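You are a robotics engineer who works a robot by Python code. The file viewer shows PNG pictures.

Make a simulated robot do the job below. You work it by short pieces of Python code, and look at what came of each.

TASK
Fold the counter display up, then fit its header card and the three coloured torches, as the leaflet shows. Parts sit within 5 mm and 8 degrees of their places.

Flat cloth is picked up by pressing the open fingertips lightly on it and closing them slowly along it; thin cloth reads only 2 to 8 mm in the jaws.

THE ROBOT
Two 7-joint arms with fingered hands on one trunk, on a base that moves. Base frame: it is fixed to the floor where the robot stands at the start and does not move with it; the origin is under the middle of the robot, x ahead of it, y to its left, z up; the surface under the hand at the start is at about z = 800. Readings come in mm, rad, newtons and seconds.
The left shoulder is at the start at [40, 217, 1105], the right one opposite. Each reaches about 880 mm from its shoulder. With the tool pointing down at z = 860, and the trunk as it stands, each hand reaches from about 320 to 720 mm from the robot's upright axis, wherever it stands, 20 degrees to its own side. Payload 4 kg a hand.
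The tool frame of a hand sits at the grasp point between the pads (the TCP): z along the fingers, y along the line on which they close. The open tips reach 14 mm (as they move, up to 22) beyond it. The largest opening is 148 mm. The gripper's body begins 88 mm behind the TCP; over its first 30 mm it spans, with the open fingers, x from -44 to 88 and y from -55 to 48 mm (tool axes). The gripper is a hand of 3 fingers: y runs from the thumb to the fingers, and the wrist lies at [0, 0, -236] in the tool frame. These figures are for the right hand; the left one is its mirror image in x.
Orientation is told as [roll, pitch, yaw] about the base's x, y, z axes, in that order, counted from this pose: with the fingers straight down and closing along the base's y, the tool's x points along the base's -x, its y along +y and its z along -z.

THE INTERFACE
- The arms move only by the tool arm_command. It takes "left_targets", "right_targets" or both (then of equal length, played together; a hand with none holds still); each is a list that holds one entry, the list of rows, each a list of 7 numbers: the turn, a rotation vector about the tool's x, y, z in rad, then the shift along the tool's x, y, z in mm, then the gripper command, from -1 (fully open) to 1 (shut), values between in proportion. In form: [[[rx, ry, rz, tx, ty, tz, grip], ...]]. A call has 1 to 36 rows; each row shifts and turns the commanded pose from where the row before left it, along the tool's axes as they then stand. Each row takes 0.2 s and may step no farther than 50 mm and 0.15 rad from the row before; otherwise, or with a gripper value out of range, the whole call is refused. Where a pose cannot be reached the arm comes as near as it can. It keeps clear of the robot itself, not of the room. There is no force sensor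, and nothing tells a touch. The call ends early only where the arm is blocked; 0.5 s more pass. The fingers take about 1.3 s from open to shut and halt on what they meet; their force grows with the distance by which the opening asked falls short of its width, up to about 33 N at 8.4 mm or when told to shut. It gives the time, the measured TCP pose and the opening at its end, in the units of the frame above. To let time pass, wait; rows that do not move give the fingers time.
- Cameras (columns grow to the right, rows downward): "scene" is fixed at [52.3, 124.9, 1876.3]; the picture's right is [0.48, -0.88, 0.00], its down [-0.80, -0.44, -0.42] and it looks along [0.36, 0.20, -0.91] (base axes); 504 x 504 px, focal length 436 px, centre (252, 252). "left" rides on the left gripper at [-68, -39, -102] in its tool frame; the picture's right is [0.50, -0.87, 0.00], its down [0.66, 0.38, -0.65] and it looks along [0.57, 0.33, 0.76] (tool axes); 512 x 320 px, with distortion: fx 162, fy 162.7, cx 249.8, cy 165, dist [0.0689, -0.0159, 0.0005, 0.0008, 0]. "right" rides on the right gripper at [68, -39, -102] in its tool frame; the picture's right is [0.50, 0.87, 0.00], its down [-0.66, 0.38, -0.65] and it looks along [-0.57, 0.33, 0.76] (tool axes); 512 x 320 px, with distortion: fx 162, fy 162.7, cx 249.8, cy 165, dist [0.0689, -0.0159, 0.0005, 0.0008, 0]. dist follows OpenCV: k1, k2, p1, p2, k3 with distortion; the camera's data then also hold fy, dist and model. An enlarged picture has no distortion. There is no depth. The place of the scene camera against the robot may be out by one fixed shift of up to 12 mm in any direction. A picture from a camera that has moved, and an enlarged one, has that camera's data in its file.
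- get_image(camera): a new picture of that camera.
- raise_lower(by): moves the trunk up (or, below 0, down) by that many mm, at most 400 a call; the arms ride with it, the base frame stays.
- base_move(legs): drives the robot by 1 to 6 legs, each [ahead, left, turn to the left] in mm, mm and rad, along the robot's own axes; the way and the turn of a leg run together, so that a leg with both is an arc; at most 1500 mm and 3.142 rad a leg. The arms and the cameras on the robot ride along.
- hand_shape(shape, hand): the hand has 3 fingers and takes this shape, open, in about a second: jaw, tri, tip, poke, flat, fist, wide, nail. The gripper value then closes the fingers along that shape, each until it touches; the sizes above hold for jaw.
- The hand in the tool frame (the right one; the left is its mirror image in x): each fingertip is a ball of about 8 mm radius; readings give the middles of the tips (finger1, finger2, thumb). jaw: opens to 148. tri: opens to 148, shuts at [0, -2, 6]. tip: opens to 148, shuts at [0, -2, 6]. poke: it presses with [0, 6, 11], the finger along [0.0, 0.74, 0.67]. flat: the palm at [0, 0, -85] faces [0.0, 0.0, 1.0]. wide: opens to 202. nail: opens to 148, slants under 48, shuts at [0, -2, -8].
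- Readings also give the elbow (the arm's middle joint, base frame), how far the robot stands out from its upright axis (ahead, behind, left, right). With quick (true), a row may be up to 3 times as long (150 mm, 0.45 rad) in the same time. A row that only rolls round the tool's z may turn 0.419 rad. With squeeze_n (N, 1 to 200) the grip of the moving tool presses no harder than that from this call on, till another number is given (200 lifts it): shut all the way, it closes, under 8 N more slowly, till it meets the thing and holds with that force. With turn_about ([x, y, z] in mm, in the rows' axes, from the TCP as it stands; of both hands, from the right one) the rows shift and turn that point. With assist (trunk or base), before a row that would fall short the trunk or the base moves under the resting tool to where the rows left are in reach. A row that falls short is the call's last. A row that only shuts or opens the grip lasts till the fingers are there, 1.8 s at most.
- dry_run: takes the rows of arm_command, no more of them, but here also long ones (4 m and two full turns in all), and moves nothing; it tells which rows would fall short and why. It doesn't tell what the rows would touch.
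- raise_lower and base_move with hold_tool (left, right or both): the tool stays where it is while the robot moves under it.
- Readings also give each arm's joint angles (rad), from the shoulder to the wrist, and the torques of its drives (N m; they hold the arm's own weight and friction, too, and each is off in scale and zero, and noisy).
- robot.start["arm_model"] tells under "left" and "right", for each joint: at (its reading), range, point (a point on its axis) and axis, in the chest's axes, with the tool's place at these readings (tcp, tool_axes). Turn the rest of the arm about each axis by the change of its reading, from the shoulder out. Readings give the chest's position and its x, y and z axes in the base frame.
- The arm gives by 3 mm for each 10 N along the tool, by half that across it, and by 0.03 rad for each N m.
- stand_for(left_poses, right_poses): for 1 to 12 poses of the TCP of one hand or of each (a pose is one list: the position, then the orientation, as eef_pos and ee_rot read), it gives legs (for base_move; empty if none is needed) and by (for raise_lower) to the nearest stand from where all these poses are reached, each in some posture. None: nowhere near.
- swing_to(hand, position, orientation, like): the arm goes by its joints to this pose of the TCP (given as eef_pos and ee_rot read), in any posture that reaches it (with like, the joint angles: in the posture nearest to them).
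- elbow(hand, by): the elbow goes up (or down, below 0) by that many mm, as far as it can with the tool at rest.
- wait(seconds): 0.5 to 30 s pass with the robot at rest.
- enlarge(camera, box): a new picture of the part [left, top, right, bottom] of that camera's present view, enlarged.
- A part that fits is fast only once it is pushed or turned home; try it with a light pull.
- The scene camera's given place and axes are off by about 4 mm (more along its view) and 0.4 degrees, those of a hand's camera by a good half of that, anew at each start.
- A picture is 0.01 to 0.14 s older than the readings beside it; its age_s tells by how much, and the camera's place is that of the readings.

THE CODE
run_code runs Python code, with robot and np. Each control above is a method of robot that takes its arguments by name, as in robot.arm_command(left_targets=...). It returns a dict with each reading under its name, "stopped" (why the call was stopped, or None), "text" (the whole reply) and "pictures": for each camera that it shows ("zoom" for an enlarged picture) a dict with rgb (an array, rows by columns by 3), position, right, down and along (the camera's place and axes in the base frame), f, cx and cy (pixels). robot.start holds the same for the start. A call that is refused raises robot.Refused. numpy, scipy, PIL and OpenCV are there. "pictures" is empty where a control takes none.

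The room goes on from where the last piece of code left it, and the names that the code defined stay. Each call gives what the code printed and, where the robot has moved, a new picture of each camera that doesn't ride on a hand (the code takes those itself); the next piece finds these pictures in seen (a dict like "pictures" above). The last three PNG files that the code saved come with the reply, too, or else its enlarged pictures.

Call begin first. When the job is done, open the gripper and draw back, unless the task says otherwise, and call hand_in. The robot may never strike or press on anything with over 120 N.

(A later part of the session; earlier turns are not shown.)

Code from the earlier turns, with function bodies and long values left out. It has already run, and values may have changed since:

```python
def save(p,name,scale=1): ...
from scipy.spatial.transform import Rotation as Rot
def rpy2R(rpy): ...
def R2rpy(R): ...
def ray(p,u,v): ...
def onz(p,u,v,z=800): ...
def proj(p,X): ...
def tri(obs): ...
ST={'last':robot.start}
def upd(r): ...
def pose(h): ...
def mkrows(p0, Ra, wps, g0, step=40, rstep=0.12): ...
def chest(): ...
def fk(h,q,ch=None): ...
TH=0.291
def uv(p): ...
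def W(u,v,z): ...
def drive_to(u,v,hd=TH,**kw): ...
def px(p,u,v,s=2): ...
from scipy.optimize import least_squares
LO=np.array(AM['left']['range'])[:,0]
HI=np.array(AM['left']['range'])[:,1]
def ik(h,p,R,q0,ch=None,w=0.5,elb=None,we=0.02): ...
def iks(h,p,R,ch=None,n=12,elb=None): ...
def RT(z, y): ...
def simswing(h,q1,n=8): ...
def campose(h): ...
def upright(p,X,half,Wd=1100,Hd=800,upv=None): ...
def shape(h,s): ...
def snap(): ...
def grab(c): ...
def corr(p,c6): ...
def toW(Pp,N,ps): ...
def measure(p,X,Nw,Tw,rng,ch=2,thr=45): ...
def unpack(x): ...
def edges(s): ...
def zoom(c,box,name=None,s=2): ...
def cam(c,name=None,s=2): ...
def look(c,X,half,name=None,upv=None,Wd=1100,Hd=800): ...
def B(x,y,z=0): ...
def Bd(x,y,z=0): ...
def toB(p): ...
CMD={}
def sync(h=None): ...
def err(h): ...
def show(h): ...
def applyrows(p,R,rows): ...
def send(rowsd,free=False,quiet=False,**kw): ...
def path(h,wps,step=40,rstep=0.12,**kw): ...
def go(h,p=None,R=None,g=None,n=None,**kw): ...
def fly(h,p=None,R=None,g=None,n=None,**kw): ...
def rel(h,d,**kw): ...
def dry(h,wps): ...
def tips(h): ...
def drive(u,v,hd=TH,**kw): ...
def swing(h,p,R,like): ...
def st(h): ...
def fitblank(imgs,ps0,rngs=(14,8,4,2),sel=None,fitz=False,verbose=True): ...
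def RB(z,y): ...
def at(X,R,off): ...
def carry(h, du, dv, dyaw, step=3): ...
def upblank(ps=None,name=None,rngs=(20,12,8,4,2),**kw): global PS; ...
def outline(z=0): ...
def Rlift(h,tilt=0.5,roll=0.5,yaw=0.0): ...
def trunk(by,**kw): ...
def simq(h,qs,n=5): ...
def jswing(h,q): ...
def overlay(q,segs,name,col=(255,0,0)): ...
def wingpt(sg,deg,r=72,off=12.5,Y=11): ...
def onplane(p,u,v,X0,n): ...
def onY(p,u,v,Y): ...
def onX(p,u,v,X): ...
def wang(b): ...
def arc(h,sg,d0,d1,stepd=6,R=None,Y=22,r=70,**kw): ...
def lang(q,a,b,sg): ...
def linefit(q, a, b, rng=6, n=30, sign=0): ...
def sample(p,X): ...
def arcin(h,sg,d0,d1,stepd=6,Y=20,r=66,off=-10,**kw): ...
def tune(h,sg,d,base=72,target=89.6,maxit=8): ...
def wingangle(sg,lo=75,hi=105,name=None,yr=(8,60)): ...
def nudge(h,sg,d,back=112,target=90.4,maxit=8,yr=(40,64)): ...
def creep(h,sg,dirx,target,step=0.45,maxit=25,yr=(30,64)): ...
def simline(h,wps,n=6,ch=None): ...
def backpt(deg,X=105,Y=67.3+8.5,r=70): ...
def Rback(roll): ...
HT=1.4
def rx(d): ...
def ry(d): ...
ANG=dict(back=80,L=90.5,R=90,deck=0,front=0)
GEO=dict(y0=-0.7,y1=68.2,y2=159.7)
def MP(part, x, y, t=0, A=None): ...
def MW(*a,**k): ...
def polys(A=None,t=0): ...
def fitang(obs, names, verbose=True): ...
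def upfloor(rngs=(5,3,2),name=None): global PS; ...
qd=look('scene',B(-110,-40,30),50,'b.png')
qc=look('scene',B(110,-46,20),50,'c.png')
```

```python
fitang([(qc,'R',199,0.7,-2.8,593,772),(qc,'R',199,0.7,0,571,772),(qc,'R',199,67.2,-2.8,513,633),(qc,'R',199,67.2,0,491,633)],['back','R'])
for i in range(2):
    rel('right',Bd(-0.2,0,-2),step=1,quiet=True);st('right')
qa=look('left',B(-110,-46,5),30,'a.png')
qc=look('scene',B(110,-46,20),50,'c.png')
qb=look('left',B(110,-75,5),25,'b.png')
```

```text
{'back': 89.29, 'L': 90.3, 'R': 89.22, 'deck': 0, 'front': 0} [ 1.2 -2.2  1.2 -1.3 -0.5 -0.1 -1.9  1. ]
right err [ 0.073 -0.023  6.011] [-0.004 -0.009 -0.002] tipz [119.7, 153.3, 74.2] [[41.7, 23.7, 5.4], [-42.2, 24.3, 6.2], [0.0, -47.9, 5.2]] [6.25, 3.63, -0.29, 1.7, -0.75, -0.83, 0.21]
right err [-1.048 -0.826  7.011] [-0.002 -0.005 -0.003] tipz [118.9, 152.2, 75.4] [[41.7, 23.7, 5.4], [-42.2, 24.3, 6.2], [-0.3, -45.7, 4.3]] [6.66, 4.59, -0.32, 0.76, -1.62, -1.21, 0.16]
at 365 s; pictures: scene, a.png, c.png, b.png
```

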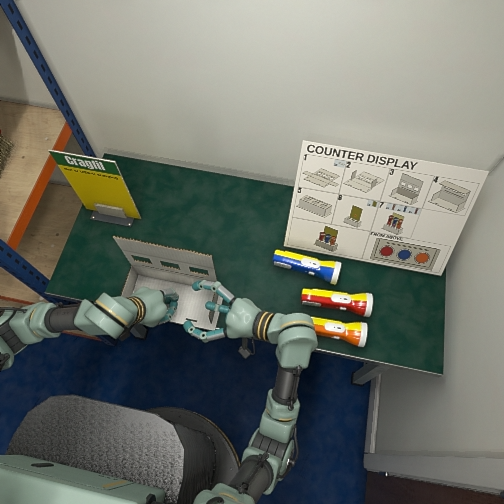

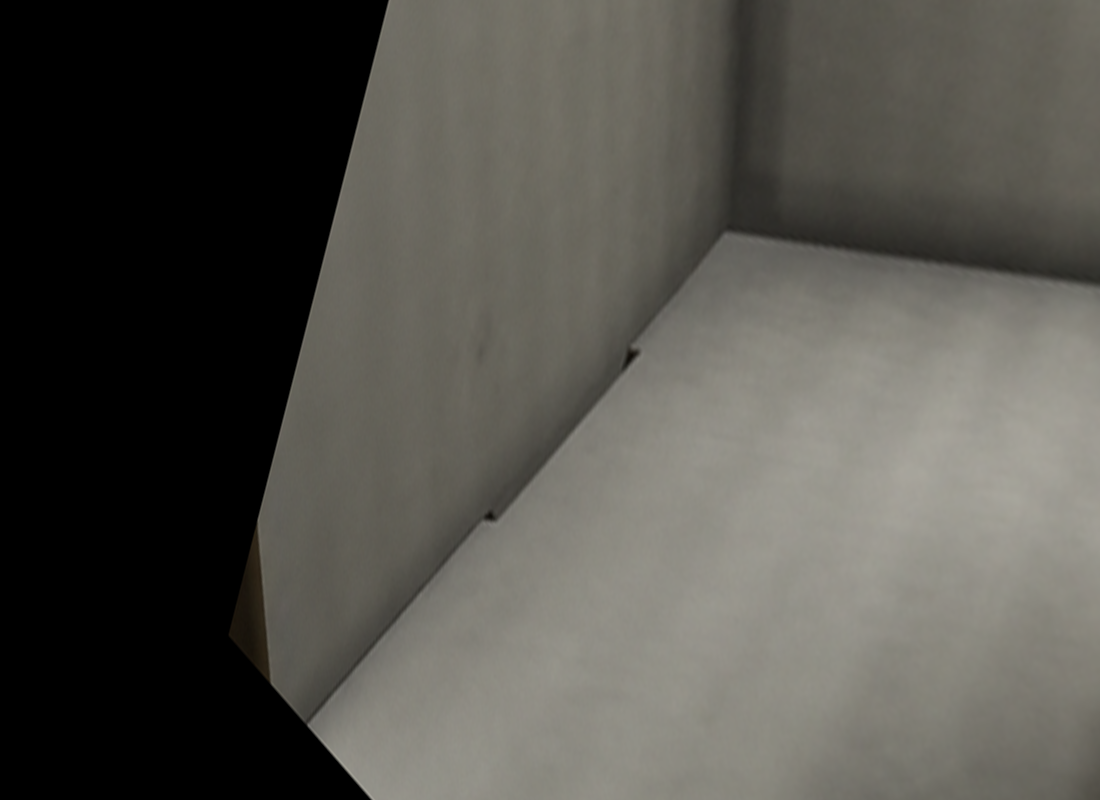

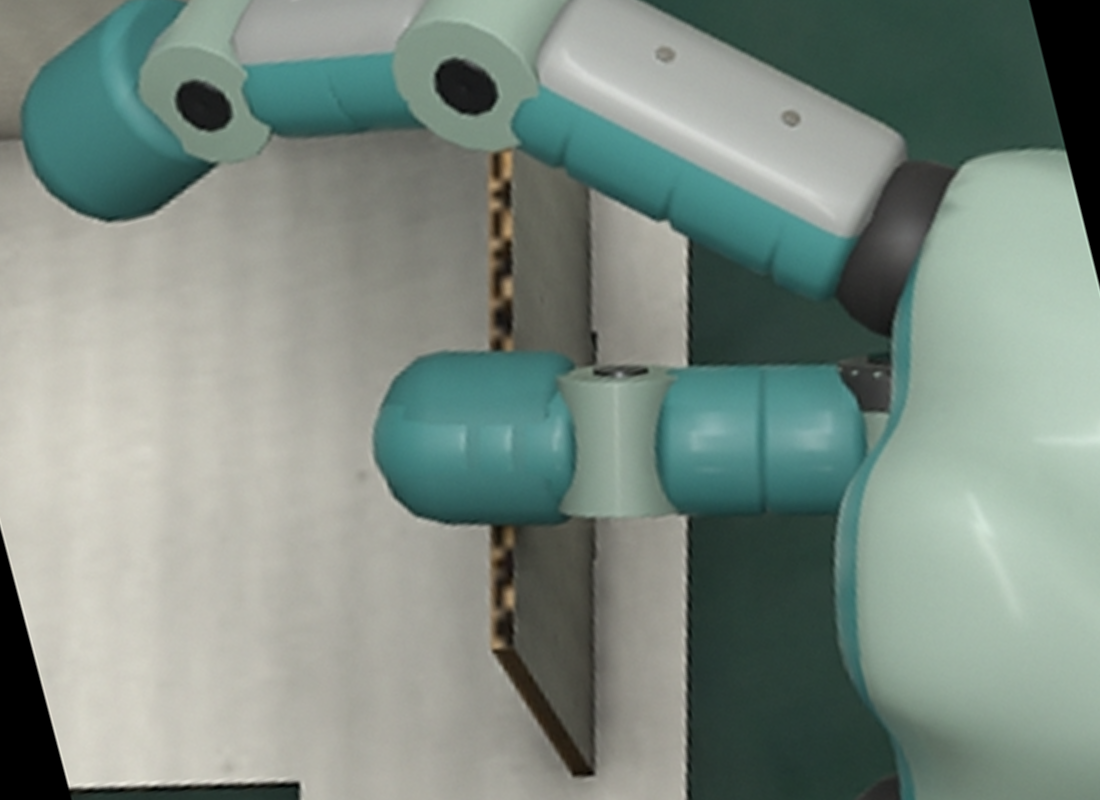

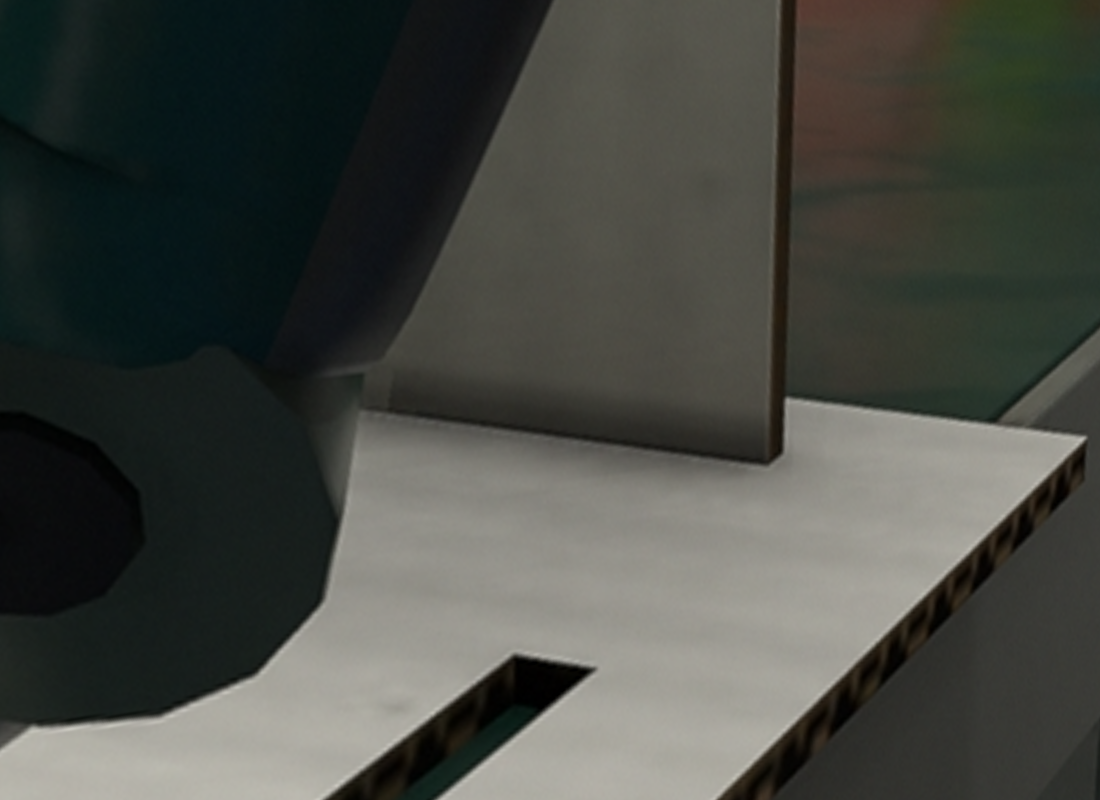

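```python
rel('right',Bd(0,0,-2),step=1,quiet=True);st('right')
upd(robot.wait(seconds=4))
rel('right',Bd(0,0,20),step=1.5,quiet=True);st('right')
upd(robot.wait(seconds=2))
qa=look('left',B(-110,-46,5),30,'a.png')
qc=look('scene',B(0,-30,70),170,'c.png')
qb=look('left',B(110,-75,5),25,'b.png')
```

```text
right err [-0.771  0.448  7.311] [-0.006 -0.014 -0.005] tipz [116.7, 150.7, 73.9] [[41.7, 23.7, 5.4], [-42.2, 24.3, 6.2], [-0.3, -45.7, 4.3]] [4.04, 3.91, -1.25, 0.27, -1.84, -1.89, 0.27]
right err [ 0.761  2.077 -0.589] [-0.001  0.002 -0.003] tipz [129.6, 162.4, 82.7] [[41.7, 23.7, 5.4], [-42.2, 24.3, 6.2], [0.3, -48.4, 5.4]] [11.56, 3.5, 2.03, 3.49, 0.59, 0.74, 0.0]
at 375 s; pictures: scene, a.png, c.png, b.png
```

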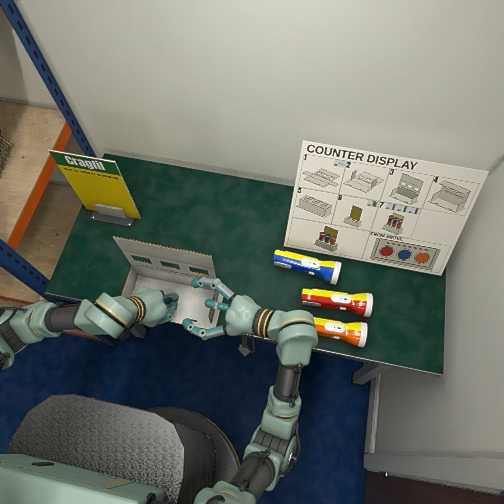

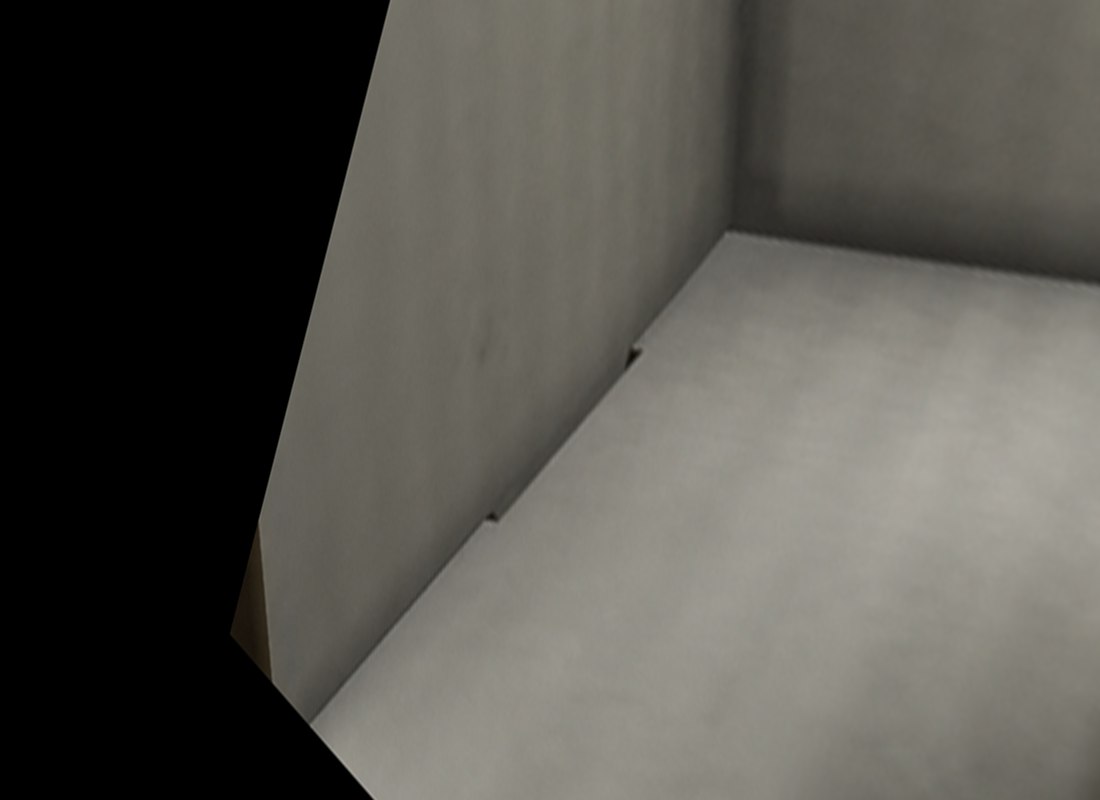

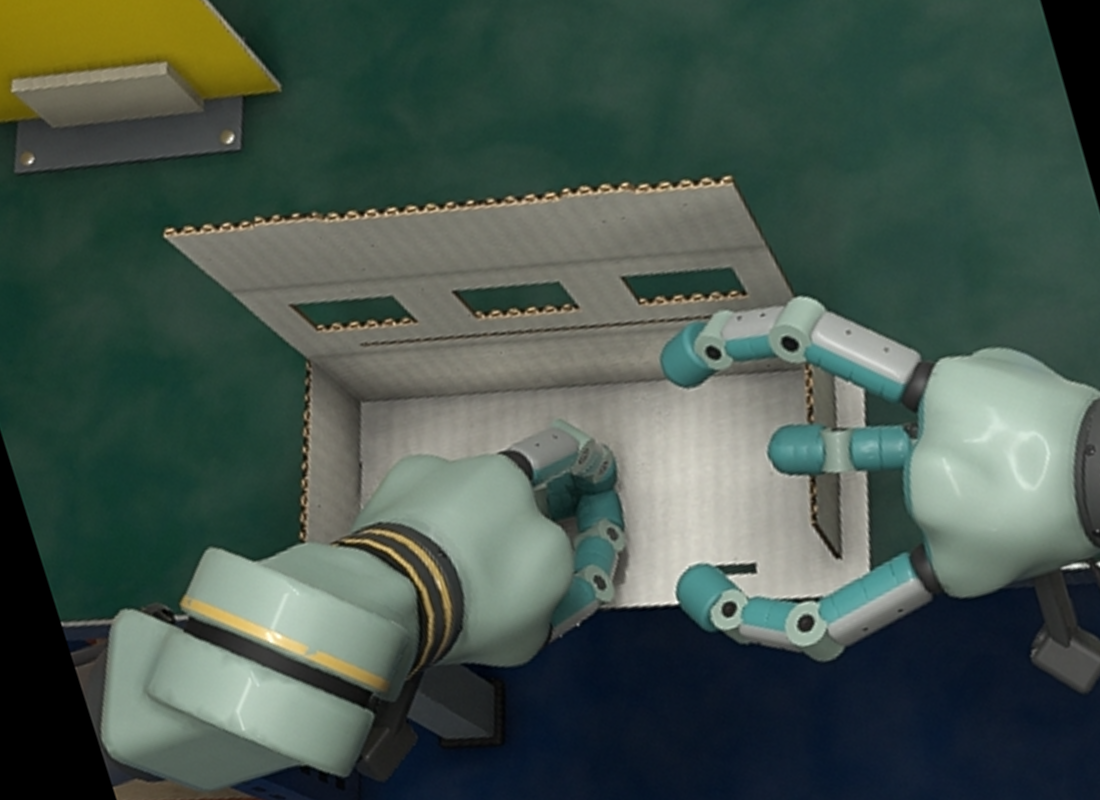

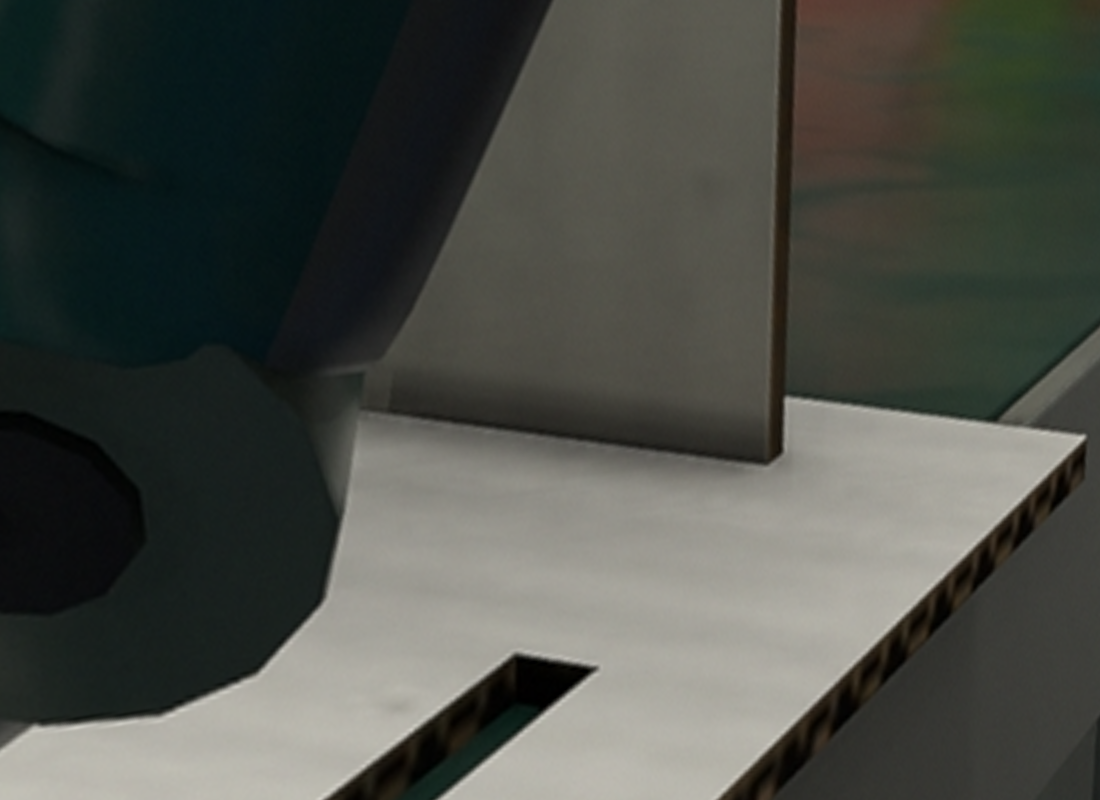

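```python
path('right',[(CMD['right'][0]+Bd(0,0,15),None),(CMD['right'][0]+Bd(90,-10,60),None)],free=True,step=25)
rel('left',[0,0,8],step=2,quiet=True)
path('left',[(CMD['left'][0]+Bd(0,-15,25),None),(CMD['left'][0]+Bd(-10,-60,90),None)],free=True,step=20)
drive(-165,380)
z=upfloor(name='a.png')
ANG.update(back=90.3,L=90.2,R=89.4,deck=0,front=0)
q=look('scene',B(0,0,130),150,'b.png');overlay(q,polys(),'b.png')
def frontpose(dl,th,X=96,r=54,tilt=0.25,short=0.0):
    A=dict(deck=dl,front=th);c=MP('front',X,GEO['y2']+r-short,-HT,A)
    rad=MP('front',X,GEO['y2']+r+1-short,-HT,A)-c; n=c-MP('front',X,GEO['y2']+r-short,-HT+1,A)   # n: outward normal
    z=np.array([-1,0,0.])*np.cos(tilt)+rad*np.sin(tilt)
    R=RB(z,n); return at(B(*c),R,[0,-2.5,6]),R
p,R=frontpose(0,0)
simline('right',[(p-R[:,2]*60,R),(p,R),frontpose(20,45),frontpose(20,90),frontpose(20,137)])
p,R=frontpose(20,137);print('cam',toB(p+R@[68,-39,-102]),'wrist',uv(p+R@[0,0,-236]))
RfL=RT((0.76,-0.28,-0.59),(-0.55,0.2,-0.8))
simline('left',[(B(0,-130,110),RfL),(B(15,-55,14),RfL)])
```

```text
right uvz [340.2 198.1 989.3] B [181.8 -91.8 187.8] err [0.2 0.8 0.5] [ 0.001  0.002 -0.003] open 80.9 q [ 0.45  0.52  0.14  1.92  2.44 -2.   -0.48] elb [ 93. -21. 872.]
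left uvz [312.6 390.1 912.5] B [ -10.  -120.8  111. ] err [-3.  -0.8 -0.2] [ 0.    -0.002  0.001] open 0.0 q [ 1.12  0.38 -1.2   2.37  1.68 -2.31  0.89] elb [ 248.  704. 1005.]
base [-163.845  376.226    0.   ] 0.291 None [503.0, 276.0, 399.0, 470.0]
blank [433.3 379.4 801.5] yaw-TH -0.0072 n 37 med 0.08
floor vs before [-0.1 -0.   0. ] -0.0002
[ 0.86  0.34 -0.12  0.81  2.85 -2.08  0.83] res 0.0 elb [157.  41. 941.]
[ 0.82  0.25 -0.12  0.98  2.7  -1.9   0.82] res 0.0 elb [155.  71. 924.]
[ 0.72  0.2   0.04  1.16  2.8  -2.37  0.11] res 0.0 elb [134.  87. 895.]
[ 0.73  0.13  0.17  1.18  2.79 -2.73 -0.4 ] res 0.0 elb [138. 108. 893.]
[ 0.74  0.04  0.33  1.22  2.57 -2.85 -1.17] res 0.0 elb [141. 136. 893.]
cam [217.466 -35.086  53.281] wrist [398.072  49.122 961.198]
[ 1.22  0.42 -1.59  2.39  0.97 -2.05 -0.96] res 0.0 elb [ 202.  714. 1027.]
[ 1.15  0.4  -1.71  1.98  0.58 -1.52 -1.2 ] res 0.0 elb [ 193.  706. 1000.]
at 382 s; pictures: scene, a.png, b.png
```

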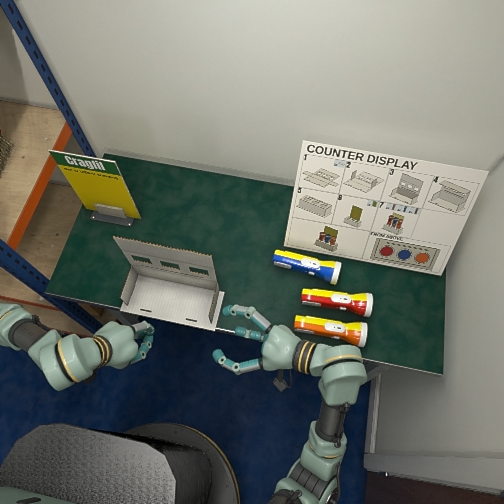

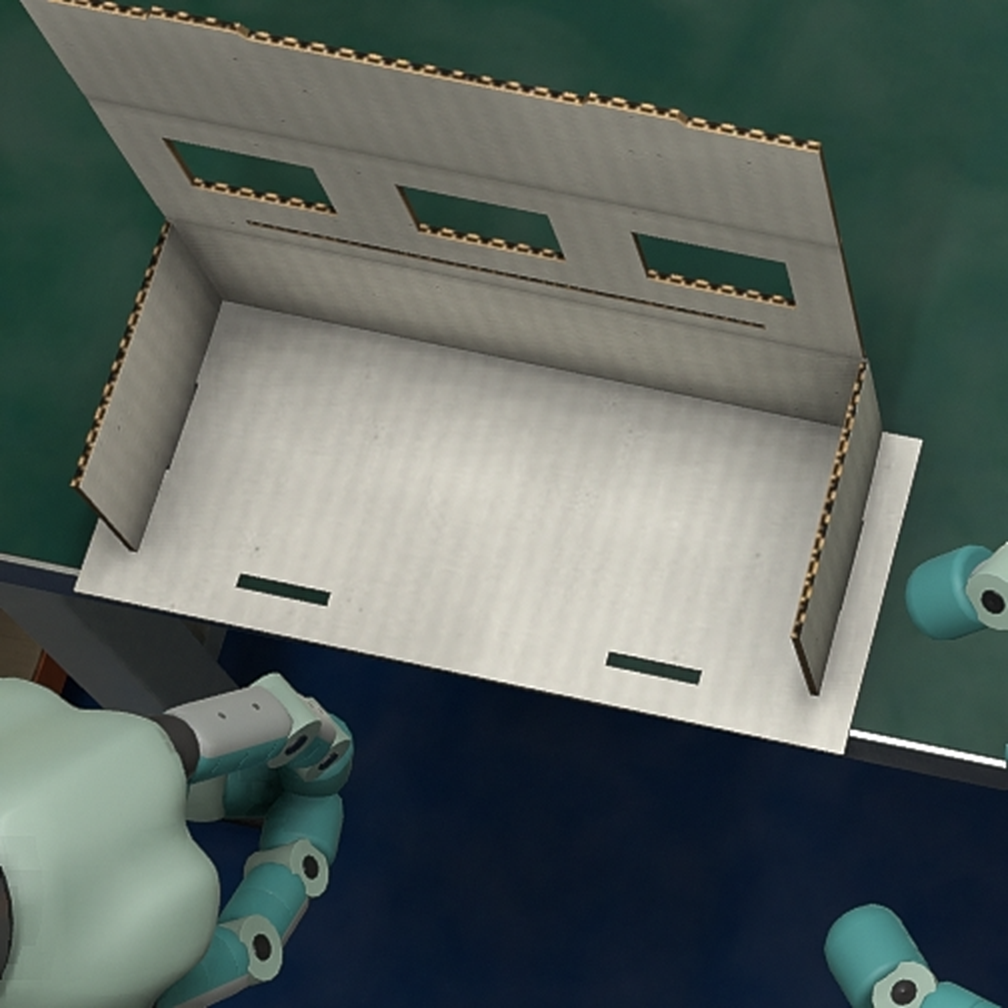

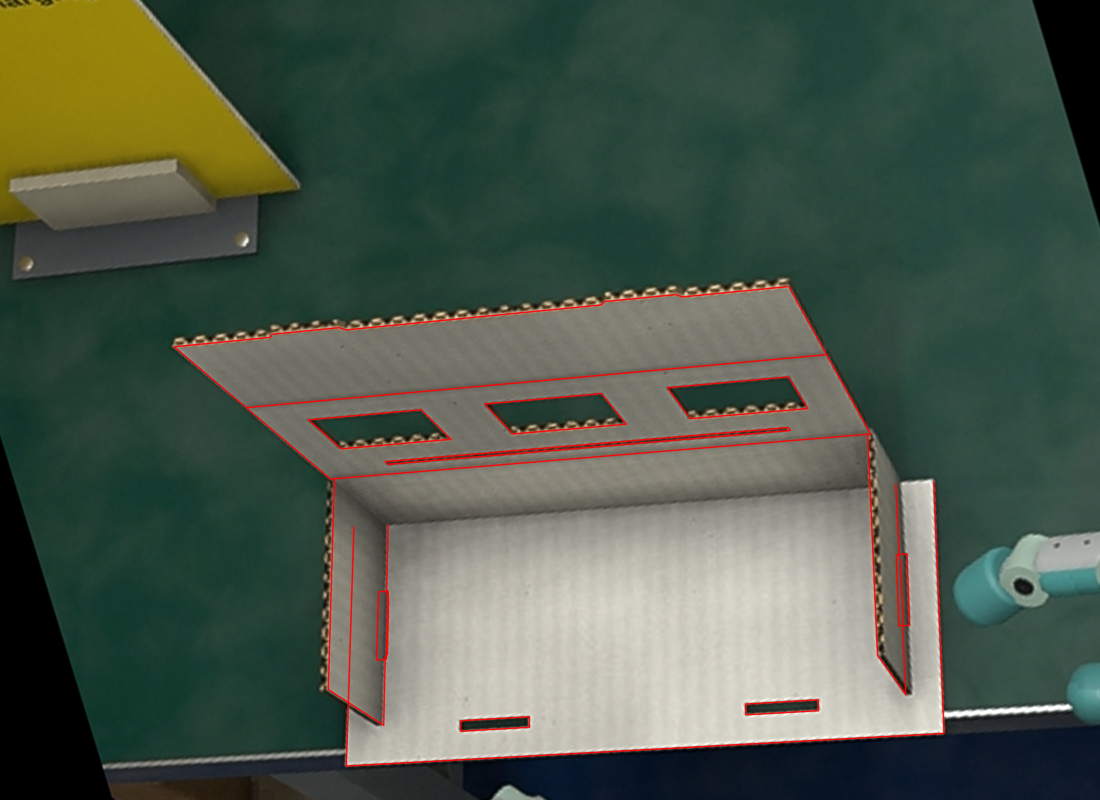

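```python
def scan(h,poses,q0,ch,elbs):
    for el in elbs:
        q=np.array(q0);out=[]
        for p,R in poses:
            q,e=ik(h,p,R,q,ch,0.05,el,0.02); out.append((round(float(np.minimum(q-LO,HI-q).min()),2),round(float(e),1)))
        print(np.round(uv(el)),out,np.round(q,2),np.round(uv(fk(h,q,ch)[2][3])))
poses=[frontpose(0,0),frontpose(20,45),frontpose(20,90),frontpose(20,137)]
for bu,bv,bz,hd in [(-160,376,1145,0),(-130,376,1145,0),(-160,320,1145,0),(-130,320,1145,0),(-130,320,1220,0),(-160,376,1145,0.25)]:
    ch=(W(bu+4,bv,bz),Rot.from_euler('z',TH+hd).as_matrix());print(bu,bv,bz,hd)
    scan('right',poses,[0.82,0.25,-0.6,0.98,2.3,-1.9,0.82],ch,[W(150,-300,1000),W(150,-300,1300)])
```

```text
-160 376 1145 0
[ 150. -300. 1000.] [(0.01, 0.3), (0.01, 0.5), (0.01, 0.3), (0.01, 0.2)] [ 0.97  0.68 -1.06  1.25  2.85 -1.42 -2.29] [138. -50. 988.]
[ 150. -300. 1300.] [(0.01, 0.3), (0.01, 0.6), (0.01, 0.5), (0.01, 0.4)] [ 0.97  0.68 -1.06  1.25  2.85 -1.41 -2.29] [138. -51. 988.]
-130 376 1145 0
[ 150. -300. 1000.] [(0.01, 0.3), (0.01, 0.5), (0.01, 0.3), (0.01, 0.1)] [ 0.95  0.76 -1.12  1.41  2.85 -1.29 -2.33] [150. -75. 993.]
[ 150. -300. 1300.] [(0.01, 0.4), (0.01, 0.7), (0.01, 0.5), (0.01, 0.4)] [ 0.96  0.76 -1.13  1.41  2.85 -1.29 -2.33] [150. -75. 993.]
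-160 320 1145 0
[ 150. -300. 1000.] [(0.01, 0.3), (0.01, 0.3), (0.01, 0.2), (0.01, 0.1)] [ 1.05  0.62 -1.23  1.3   2.85 -1.22 -2.37] [157. -88. 998.]
[ 150. -300. 1300.] [(0.01, 0.3), (0.01, 0.4), (0.01, 0.4), (0.01, 0.3)] [ 1.05  0.62 -1.23  1.3   2.85 -1.22 -2.37] [157. -88. 998.]
-130 320 1145 0
[ 150. -300. 1000.] [(0.01, 0.2), (0.01, 0.3), (0.01, 0.2), (0.01, 0.1)] [ 1.05  0.7  -1.3   1.45  2.85 -1.09 -2.41] [ 173. -112. 1004.]
[ 150. -300. 1300.] [(0.01, 0.4), (0.01, 0.4), (0.01, 0.4), (0.01, 0.3)] [ 1.05  0.7  -1.3   1.46  2.85 -1.09 -2.41] [ 174. -112. 1005.]
-130 320 1220 0
[ 150. -300. 1000.] [(0.01, 0.3), (0.01, 0.3), (0.01, 0.2), (0.01, 0.1)] [ 0.92  0.62 -1.25  1.28  2.85 -1.17 -2.54] [ 166.  -87. 1037.]
[ 150. -300. 1300.] [(0.01, 0.3), (0.01, 0.4), (0.01, 0.3), (0.01, 0.3)] [ 0.92  0.62 -1.26  1.28  2.85 -1.17 -2.54] [ 166.  -87. 1037.]
-160 376 1145 0.25
[ 150. -300. 1000.] [(0.01, 0.3), (0.01, 0.7), (0.01, 0.3), (0.01, 0.1)] [ 0.68  1.02 -0.82  1.5   2.85 -1.27 -2.34] [152. -79. 994.]
[ 150. -300. 1300.] [(0.01, 0.4), (0.01, 1.0), (0.01, 0.6), (0.01, 0.4)] [ 0.68  1.02 -0.82  1.5   2.85 -1.26 -2.34] [152. -80. 995.]
at 382 s; pictures: none, as the robot has not moved
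```

```python
def ikm(h,p,R,q0,ch=None,lam=3.0):
    q0=np.clip(np.array(q0,float),LO+0.02,HI-0.02)
    def f(q):
        pp,RR,pts=fk(h,q,ch);m=np.minimum(q-LO,HI-q)
        return np.concatenate([pp-p,200*Rot.from_matrix(R.T@RR).as_rotvec(),lam*np.clip(0.7-m,0,None)**2,0.02*(q-q0)])
    s=least_squares(f,q0,bounds=(LO+0.005,HI-0.005),max_nfev=80);return s.x,np.linalg.norm(s.fun[:6])
def scanm(h,poses,q0,ch=None):
    q=np.array(q0)
    for p,R in poses:
        q,e=ikm(h,p,R,q,ch);print('  ',np.round(q,2),'m',round(float(np.minimum(q-LO,HI-q).min()),2),'e',round(e,1),np.round(uv(fk(h,q,ch)[2][3])))
for bu,bv,bz in [(-160,376,1145),(-140,300,1145),(-140,300,1050)]:
    ch=(W(bu+4,bv,bz),Rot.from_euler('z',TH).as_matrix());print(bu,bv,bz)
    scanm('right',poses,[0.82,0.25,-0.12,0.98,2.5,-1.9,0.82],ch);print()
    scanm('right',poses[::-1],[1.2,0.5,-1.3,1.2,-1.7,1.3,0.5],ch)
```

```text
-160 376 1145
   [ 0.82  0.04  0.35  1.01  2.5  -2.28  1.14] m 0.37 e 0.0 [167. 131. 919.]
   [ 0.7   0.21  0.01  1.19  2.79 -2.32  0.08] m 0.07 e 0.0 [134.  80. 892.]
   [ 0.7   0.28 -0.1   1.21  2.7  -2.3  -0.76] m 0.17 e 0.0 [131.  60. 896.]
   [ 0.68  0.24 -0.02  1.25  2.42 -2.25 -1.6 ] m 0.44 e 0.0 [129.  73. 890.]

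   [ 0.94  0.66 -1.    1.24 -1.16  1.45  0.06] m 1.06 e 0.0 [136. -47. 981.]
   [ 1.    0.67 -1.12  1.21 -0.97  1.59  0.69] m 1.07 e 0.0 [143. -49. 994.]
   [ 1.11  0.69 -1.36  1.19 -0.6   1.58  1.29] m 1.09 e 0.0 [ 153.  -53. 1019.]
   [ 1.35  0.6  -1.85  1.01  0.02  1.56  2.14] m 0.72 e 0.0 [ 188.  -26. 1069.]
-140 300 1145
   [ 0.71  0.06  0.02  1.21  2.43 -1.84  0.92] m 0.43 e 0.0 [161.  61. 888.]
   [ 0.62  0.09 -0.03  1.37  2.58 -2.13  0.02] m 0.28 e 0.0 [138.  49. 869.]
   [ 0.63  0.16 -0.13  1.38  2.5  -2.13 -0.76] m 0.36 e 0.0 [138.  28. 871.]
   [ 0.63  0.22 -0.22  1.41  2.27 -1.91 -1.69] m 0.59 e 0.0 [136.   8. 874.]

   [ 0.88  0.57 -0.95  1.41 -1.25  1.26  0.29] m 0.97 e 0.0 [159. -95. 955.]
   [ 0.93  0.58 -1.04  1.38 -1.03  1.36  0.91] m 0.99 e 0.0 [166. -98. 967.]
   [ 0.99  0.61 -1.18  1.36 -0.69  1.32  1.51] m 1.01 e 0.0 [ 172. -104.  983.]
   [ 1.29  0.57 -1.71  1.21  0.06  1.25  2.21] m 0.79 e 0.0 [ 211.  -91. 1053.]
-140 300 1050
   [ 0.81  0.1  -0.04  1.36  2.39 -1.69  1.09] m 0.47 e 0.0 [186.  47. 823.]
   [ 0.74  0.11 -0.05  1.51  2.57 -2.01  0.21] m 0.29 e 0.0 [169.  43. 804.]
   [ 0.75  0.19 -0.16  1.52  2.53 -2.04 -0.57] m 0.33 e 0.0 [169.  16. 810.]
   [ 0.75  0.23 -0.2   1.54  2.32 -1.96 -1.41] m 0.54 e 0.0 [167.   5. 810.]

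   [ 1.05  0.64 -1.    1.54 -1.18  1.19  0.5 ] m 0.97 e 0.0 [ 178. -115.  913.]
   [ 1.11  0.65 -1.1   1.52 -0.9   1.26  1.1 ] m 0.99 e 0.0 [ 182. -119.  928.]
   [ 1.2   0.68 -1.26  1.51 -0.53  1.19  1.66] m 1.01 e 0.0 [ 186. -125.  949.]
   [ 1.51  0.63 -1.79  1.36  0.22  1.13  2.31] m 0.69 e 0.0 [ 213. -109. 1025.]
at 382 s; pictures: none, as the robot has not moved
```

```python
p,R=frontpose(0,0);pa=p-R[:,2]*70+W(-20,0,0)
qt,e=ikm('right',pa,R,[1.35,0.6,-1.85,1.01,0.02,1.56,2.14]);print(qt,e)
print(ST['last']['right_joint angles'],uv(pose('left')[0]))
qs=[[0.6,0.6,-0.1,2.1,2.2,-1.0,0.0],[0.8,0.7,-0.5,2.1,1.2,0.15,1.0],[1.1,0.8,-1.1,1.7,0.2,1.0,1.9],qt]
simq('right',qs,3)
```

```text
[ 1.322  0.693 -1.859  0.945 -0.098  1.762  2.065] 1.7068126728946463e-06
[0.449, 0.515, 0.143, 1.923, 2.438, -1.997, -0.483] [261.375 391.363 911.3  ]
[ 294.  226. 1053.] wrist [ 246.   -3. 1082.] elb [ 51. -31. 885.] dev 8
[ 299.  248. 1116.] wrist [ 242.   19. 1103.] elb [ 61. -37. 897.] dev 9
[ 300.  260. 1176.] wrist [ 236.   40. 1120.] elb [ 71. -44. 911.] dev 0
--
[ 348.  256. 1212.] wrist [ 243.   63. 1126.] elb [ 83. -51. 927.] dev 33
[ 365.  244. 1256.] wrist [ 248.   84. 1129.] elb [ 93. -58. 944.] dev 34
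[ 344.  235. 1299.] wrist [ 251.  101. 1129.] elb [101. -65. 962.] dev 0
--
[ 359.  243. 1290.] wrist [ 285.  110. 1111.] elb [112. -71. 985.] dev 16
[ 356.  260. 1264.] wrist [ 314.  108. 1089.] elb [ 120.  -77. 1009.] dev 15
[ 341.  277. 1213.] wrist [ 339.   93. 1066.] elb [ 125.  -84. 1032.] dev 0
--
[ 379.  274. 1131.] wrist [ 375.   75. 1005.] elb [ 140.  -72. 1040.] dev 25
[ 401.  252. 1054.] wrist [398.  36. 959.] elb [ 152.  -62. 1050.] dev 25
[413. 210. 996.] wrist [412. -19. 937.] elb [ 163.  -52. 1062.] dev 0
--
at 382 s; pictures: none, as the robot has not moved
```

```python
go('right',g=0.3,quiet=True)
p,R=frontpose(0,0);pa=p+Bd(65,-10,45)
qt,e=ikm('right',pa,R,qt);print(qt,e)
for q_ in qs[:3]+[qt]: jswing('right',q_)
path('left',[(B(0,-170,110),RfL,1)],free=True)
fly('left',B(15,-57,36),step=20)
print([np.round(toB(t),1) for t in tips('left')])
for dz in (-12,-3,-2,-1.5,-1.5):
    rel('left',[0,0,dz],quiet=True,step=6);st('left')
q=look('scene',B(40,-30,100),220,'a.png')
cam('left','l.png')
```

```text
[ 1.42   0.728 -1.817  1.021 -0.078  1.666  2.211] 0.0001293017493296376
right uvz [ 299.4  261.5 1177.4] B [ 118.8 -133.   375.9] err [-0.2  1.1 -0.2] [ 0.    -0.002 -0.002] open 51.4 q [ 0.61  0.7  -0.18  2.11  2.24 -0.87 -0.1 ] elb [ 60. -68. 930.]
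right uvz [ 343.2  235.9 1299.4] B [144.1 -89.  497.9] err [ 0.1  0.5 -0.9] [-0.     0.002 -0.004] open 51.4 q [ 1.2   0.97 -1.12  2.12  1.44  0.69  0.64] elb [  92. -123. 1074.]
right uvz [ 340.6  277.7 1214.3] B [102.4 -92.  412.8] err [-0.2  0.3 -0.1] [ 0.004  0.006 -0.004] open 51.4 q [ 1.18  0.83 -1.22  1.72  0.3   1.03  1.8 ] elb [ 124.  -90. 1054.]
right uvz [ 423.8  212.8 1058.1] B [166.7  -8.3 256.6] err [0.5 0.  0. ] [-0.001  0.002 -0.001] open 51.4 q [ 1.43  0.74 -1.84  1.04 -0.06  1.67  2.19] elb [ 163.  -61. 1100.]
left uvz [263.4 381.6 911.2] B [  -1.  -169.9  109.7] err [ 0.1  1.  -0.3] [-0.005 -0.006 -0.003] open 0.0 q [ 1.21  0.36 -1.67  2.51  1.06 -2.3  -0.72] elb [ 205.  696. 1025.]
left uvz [373.  364.4 839. ] B [ 15.4 -60.2  37.5] err [-3.2 -0.4  1.5] [-0.002  0.001  0.001] open 0.0 q [ 1.23  0.39 -1.76  2.05  0.64 -1.58 -1.12] elb [ 203.  709. 1030.]
[array([ 12.2, -56.2,  30.4]), array([ 21.5, -58.9,  30.4]), array([ 17.4, -54.5,  38.8])]
left err [-0.34 -0.27  1.3 ] [-0.001  0.001  0.001] tipz [18.8, 18.8, 27.2] [[-4.4, 4.2, 6.3], [5.3, 3.9, 6.8], [0.0, -4.6, 4.1]] [14.95, -0.24, 4.73, 2.79, -0.88, -0.23, 0.0]
left err [-0.159  1.033  1.5  ] [-0.001  0.001  0.001] tipz [16.0, 16.0, 24.4] [[-4.4, 4.2, 6.3], [5.3, 3.9, 6.8], [0.0, -4.6, 4.1]] [15.09, -0.13, 4.61, 2.56, -0.84, -0.24, -0.04]
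left err [0.905 0.401 0.5  ] [-0.001  0.001  0.001] tipz [13.0, 13.0, 21.4] [[-4.4, 4.2, 6.3], [5.3, 3.9, 6.8], [0.0, -4.6, 4.1]] [15.27, -0.35, 4.74, 2.75, -0.88, -0.22, 0.02]
left err [-0.781 -0.346  1.1  ] [-0.001  0.001  0.001] tipz [12.1, 12.1, 20.5] [[-4.4, 4.2, 6.3], [5.3, 3.9, 6.8], [0.0, -4.6, 4.1]] [15.22, -0.65, 4.79, 2.54, -0.93, -0.18, -0.02]
left err [ 0.197 -1.266  0.3  ] [-0.001  0.001  0.001] tipz [9.8, 9.8, 18.2] [[-4.4, 4.2, 6.3], [5.3, 3.9, 6.8], [0.0, -4.6, 4.1]] [15.5, -0.04, 4.86, 2.75, -0.85, -0.23, -0.07]
at 403 s; pictures: scene, a.png, l.png
```

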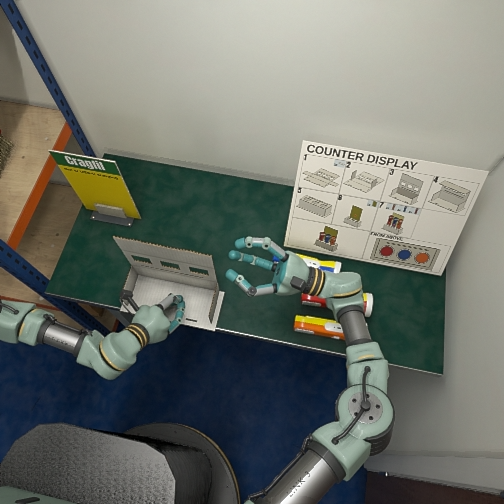

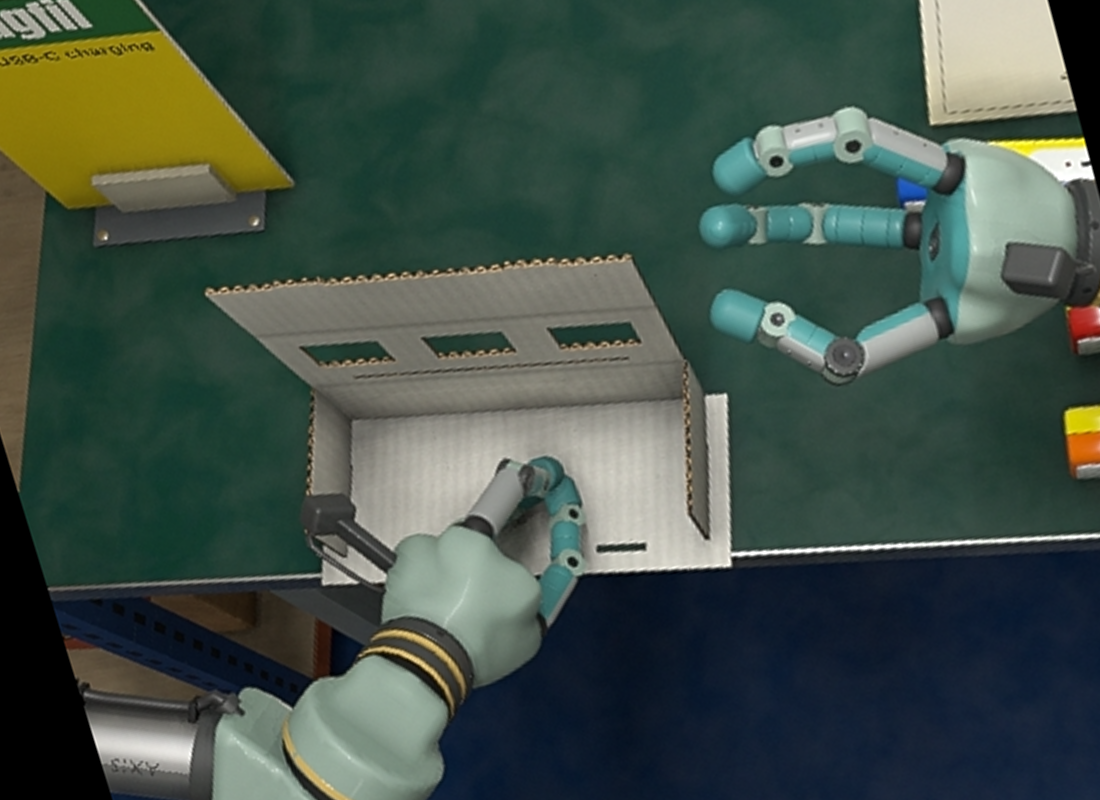

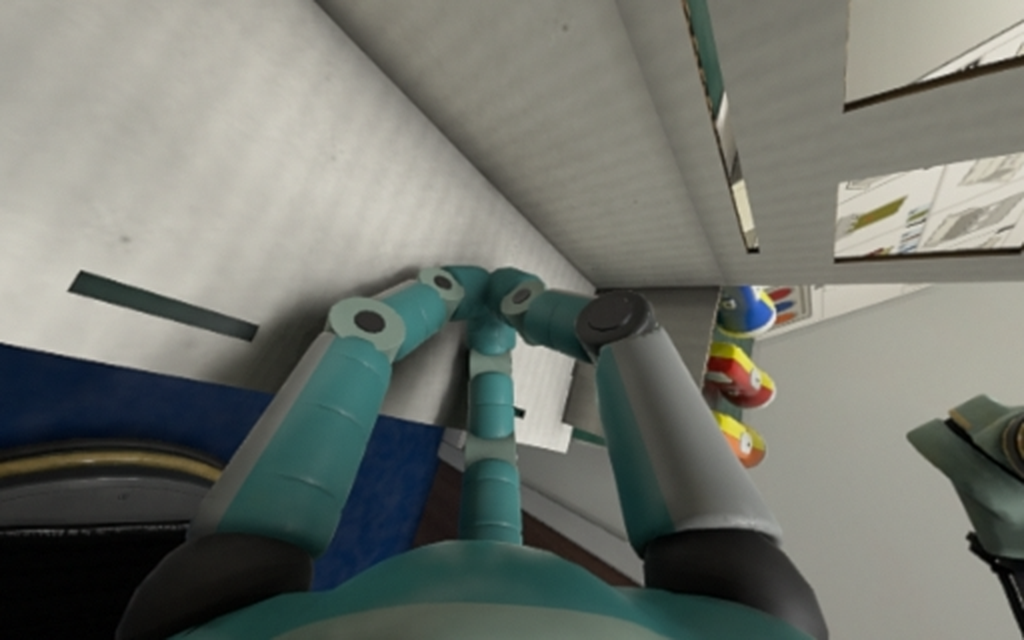

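```python
def clear(p,R,dls=(10,15,20,25)):
    pts={'cam':([-68,-39,-102],22),'knuckle':([0,-40,-38],11),'palm':([0,-40,-92],14),'f1k':([-35,20,-38],11),'f1palm':([-35,20,-92],14)}
    for k,(o,r) in pts.items():
        b=toB(p+R@np.array(o,float));print(k,np.round(b),[round(float(np.hypot(*(b-MP('front',0,GEO['y2'],-HT,dict(deck=d)))[1:])-r-71)) for d in dls])
clear(*CMD['left'])
for a in (0.35,-0.35):
    print(a);clear(CMD['left'][0],CMD['left'][1]@Rot.from_rotvec([0,0,a]).as_matrix())
R2=RT((0.8,-0.1,-0.59),(-0.58,0.07,-0.8));print('less yaw');clear(CMD['left'][0],R2)
```

```text
cam [-69. -91. 108.] [-4, -11, -19, -26]
knuckle [ 12. -65.  71.] [17, 11, 6, 1]
palm [  -2. -106.  103.] [19, 12, 4, -4]
f1k [-32. -86.  23.] [70, 65, 59, 54]
f1palm [ -47. -128.   54.] [66, 59, 52, 45]
0.35
cam [-49. -86. 125.] [-17, -25, -33, -41]
knuckle [ 25. -71.  69.] [21, 16, 10, 5]
palm [  10. -112.  101.] [25, 18, 10, 2]
f1k [-34. -77.  33.] [56, 51, 46, 41]
f1palm [ -49. -119.   65.] [52, 45, 38, 31]
-0.35
cam [ -83. -102.   87.] [18, 10, 3, -4]
knuckle [ -1. -62.  69.] [17, 12, 7, 2]
palm [ -16. -103.  101.] [18, 10, 3, -5]
f1k [-26. -95.  14.] [81, 76, 71, 65]
f1palm [ -41. -137.   46.] [79, 72, 65, 57]
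less yaw
cam [ -59. -109.  108.] [11, 4, -4, -12]
knuckle [ 14. -65.  71.] [17, 11, 6, 1]
palm [   9. -109.  103.] [21, 14, 6, -2]
f1k [-25. -96.  23.] [74, 69, 63, 57]
f1palm [ -30. -140.   55.] [75, 68, 60, 53]
at 403 s; pictures: none, as the robot has not moved
```

```python
rel('left',[0,0,10],quiet=True)
RfL=R2@Rot.from_rotvec([0,0,-0.22]).as_matrix()
go('left',B(20,-61,24),RfL,step=10);clear(*CMD['left']);st('left')
for dz in (-7,-2.5,-2,-2,-1.5):
    rel('left',[0,0,dz],quiet=True,step=4);st('left')
p,R=frontpose(0,0)
fly('right',p+Bd(45,0,5),R,step=20)
fly('right',p,R,step=12)
print([np.round(toB(t),1) for t in tips('right')])
q=look('right',MW('front',100,205),50,'a.png');overlay(q,polys(),'a.png')
q=look('scene',B(90,0,190),90,'b.png')
```

```text
left uvz [372.4 358.6 825.5] B [ 21.2 -60.7  24. ] err [ 0.3 -1.2  0. ] [ 0.001 -0.004  0.001] open 0.0 q [ 1.04  0.27 -1.59  1.96  0.73 -1.95 -0.75] elb [186. 662. 969.]
cam [ -62. -120.  103.] [24, 16, 8, 0]
knuckle [ 10. -68.  78.] [12, 7, 1, -5]
palm [   5. -111.  110.] [20, 12, 4, -4]
f1k [ -15. -104.   24.] [77, 71, 65, 59]
f1palm [ -20. -147.   56.] [80, 72, 65, 57]
left err [ 0.301 -1.176  0.   ] [ 0.001 -0.004  0.001] tipz [16.2, 17.9, 25.2] [[-4.4, 4.2, 6.3], [5.3, 3.9, 6.8], [0.0, -4.6, 4.1]] [14.51, -1.11, 4.85, 3.07, -0.77, -0.38, 0.01]
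left err [-0.58  -0.285  0.9  ] [ 0.002 -0.002  0.003] tipz [10.1, 11.8, 19.1] [[-4.4, 4.2, 6.3], [5.3, 3.9, 6.8], [0.0, -4.6, 4.1]] [14.26, -1.08, 4.34, 3.4, -0.8, -0.26, -0.01]
left err [-0.733 -0.448  3.   ] [ 0.002 -0.006  0.003] tipz [11.3, 11.4, 18.7] [[-5.3, 3.0, 5.0], [5.3, 3.9, 6.8], [0.0, -4.6, 4.1]] [12.39, -0.85, 3.34, 2.54, -0.18, 0.12, 0.01]
left err [-0.073 -0.333  3.7  ] [ 0.006 -0.006  0.003] tipz [10.0, 10.0, 17.4] [[-5.3, 3.0, 5.0], [5.3, 3.9, 6.8], [0.0, -4.6, 4.1]] [11.48, -0.09, 1.97, 1.16, 0.64, 0.48, 0.01]
left err [-0.073 -0.333  5.4  ] [ 0.006 -0.01   0.002] tipz [9.4, 9.7, 17.2] [[-5.1, 2.1, 6.8], [5.3, 3.9, 6.8], [0.4, -5.9, 5.9]] [9.6, -0.14, 1.42, 0.76, 0.82, 0.68, 0.03]
left err [-1.366 -0.468  6.4  ] [ 0.007 -0.01   0.002] tipz [8.9, 10.5, 16.7] [[-5.1, 2.1, 6.8], [5.4, 2.0, 7.2], [0.4, -5.9, 5.9]] [8.51, 0.2, 0.44, 1.01, 1.32, 0.8, 0.15]
right uvz [ 433.7  232.6 1016.8] B [146.8   1.4 215.3] err [ 0.7  0.  -1.2] [-0.     0.002 -0.   ] open 51.4 q [ 1.34  0.64 -1.83  0.9  -0.09  1.73  2.12] elb [ 177.  -32. 1073.]
right uvz [ 433.8  278.  1014.5] B [101.3   1.2 213. ] err [0.6 0.5 1.5] [0.002 0.002 0.002] open 51.4 q [ 1.34  0.6  -1.81  0.98 -0.02  1.58  2.15] elb [ 179.  -19. 1070.]
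[array([103. ,  18.4, 241.8]), array([ 88. ,  18.1, 186.6]), array([ 95.5, -32.3, 213.9])]
at 411 s; pictures: scene, a.png, b.png
```

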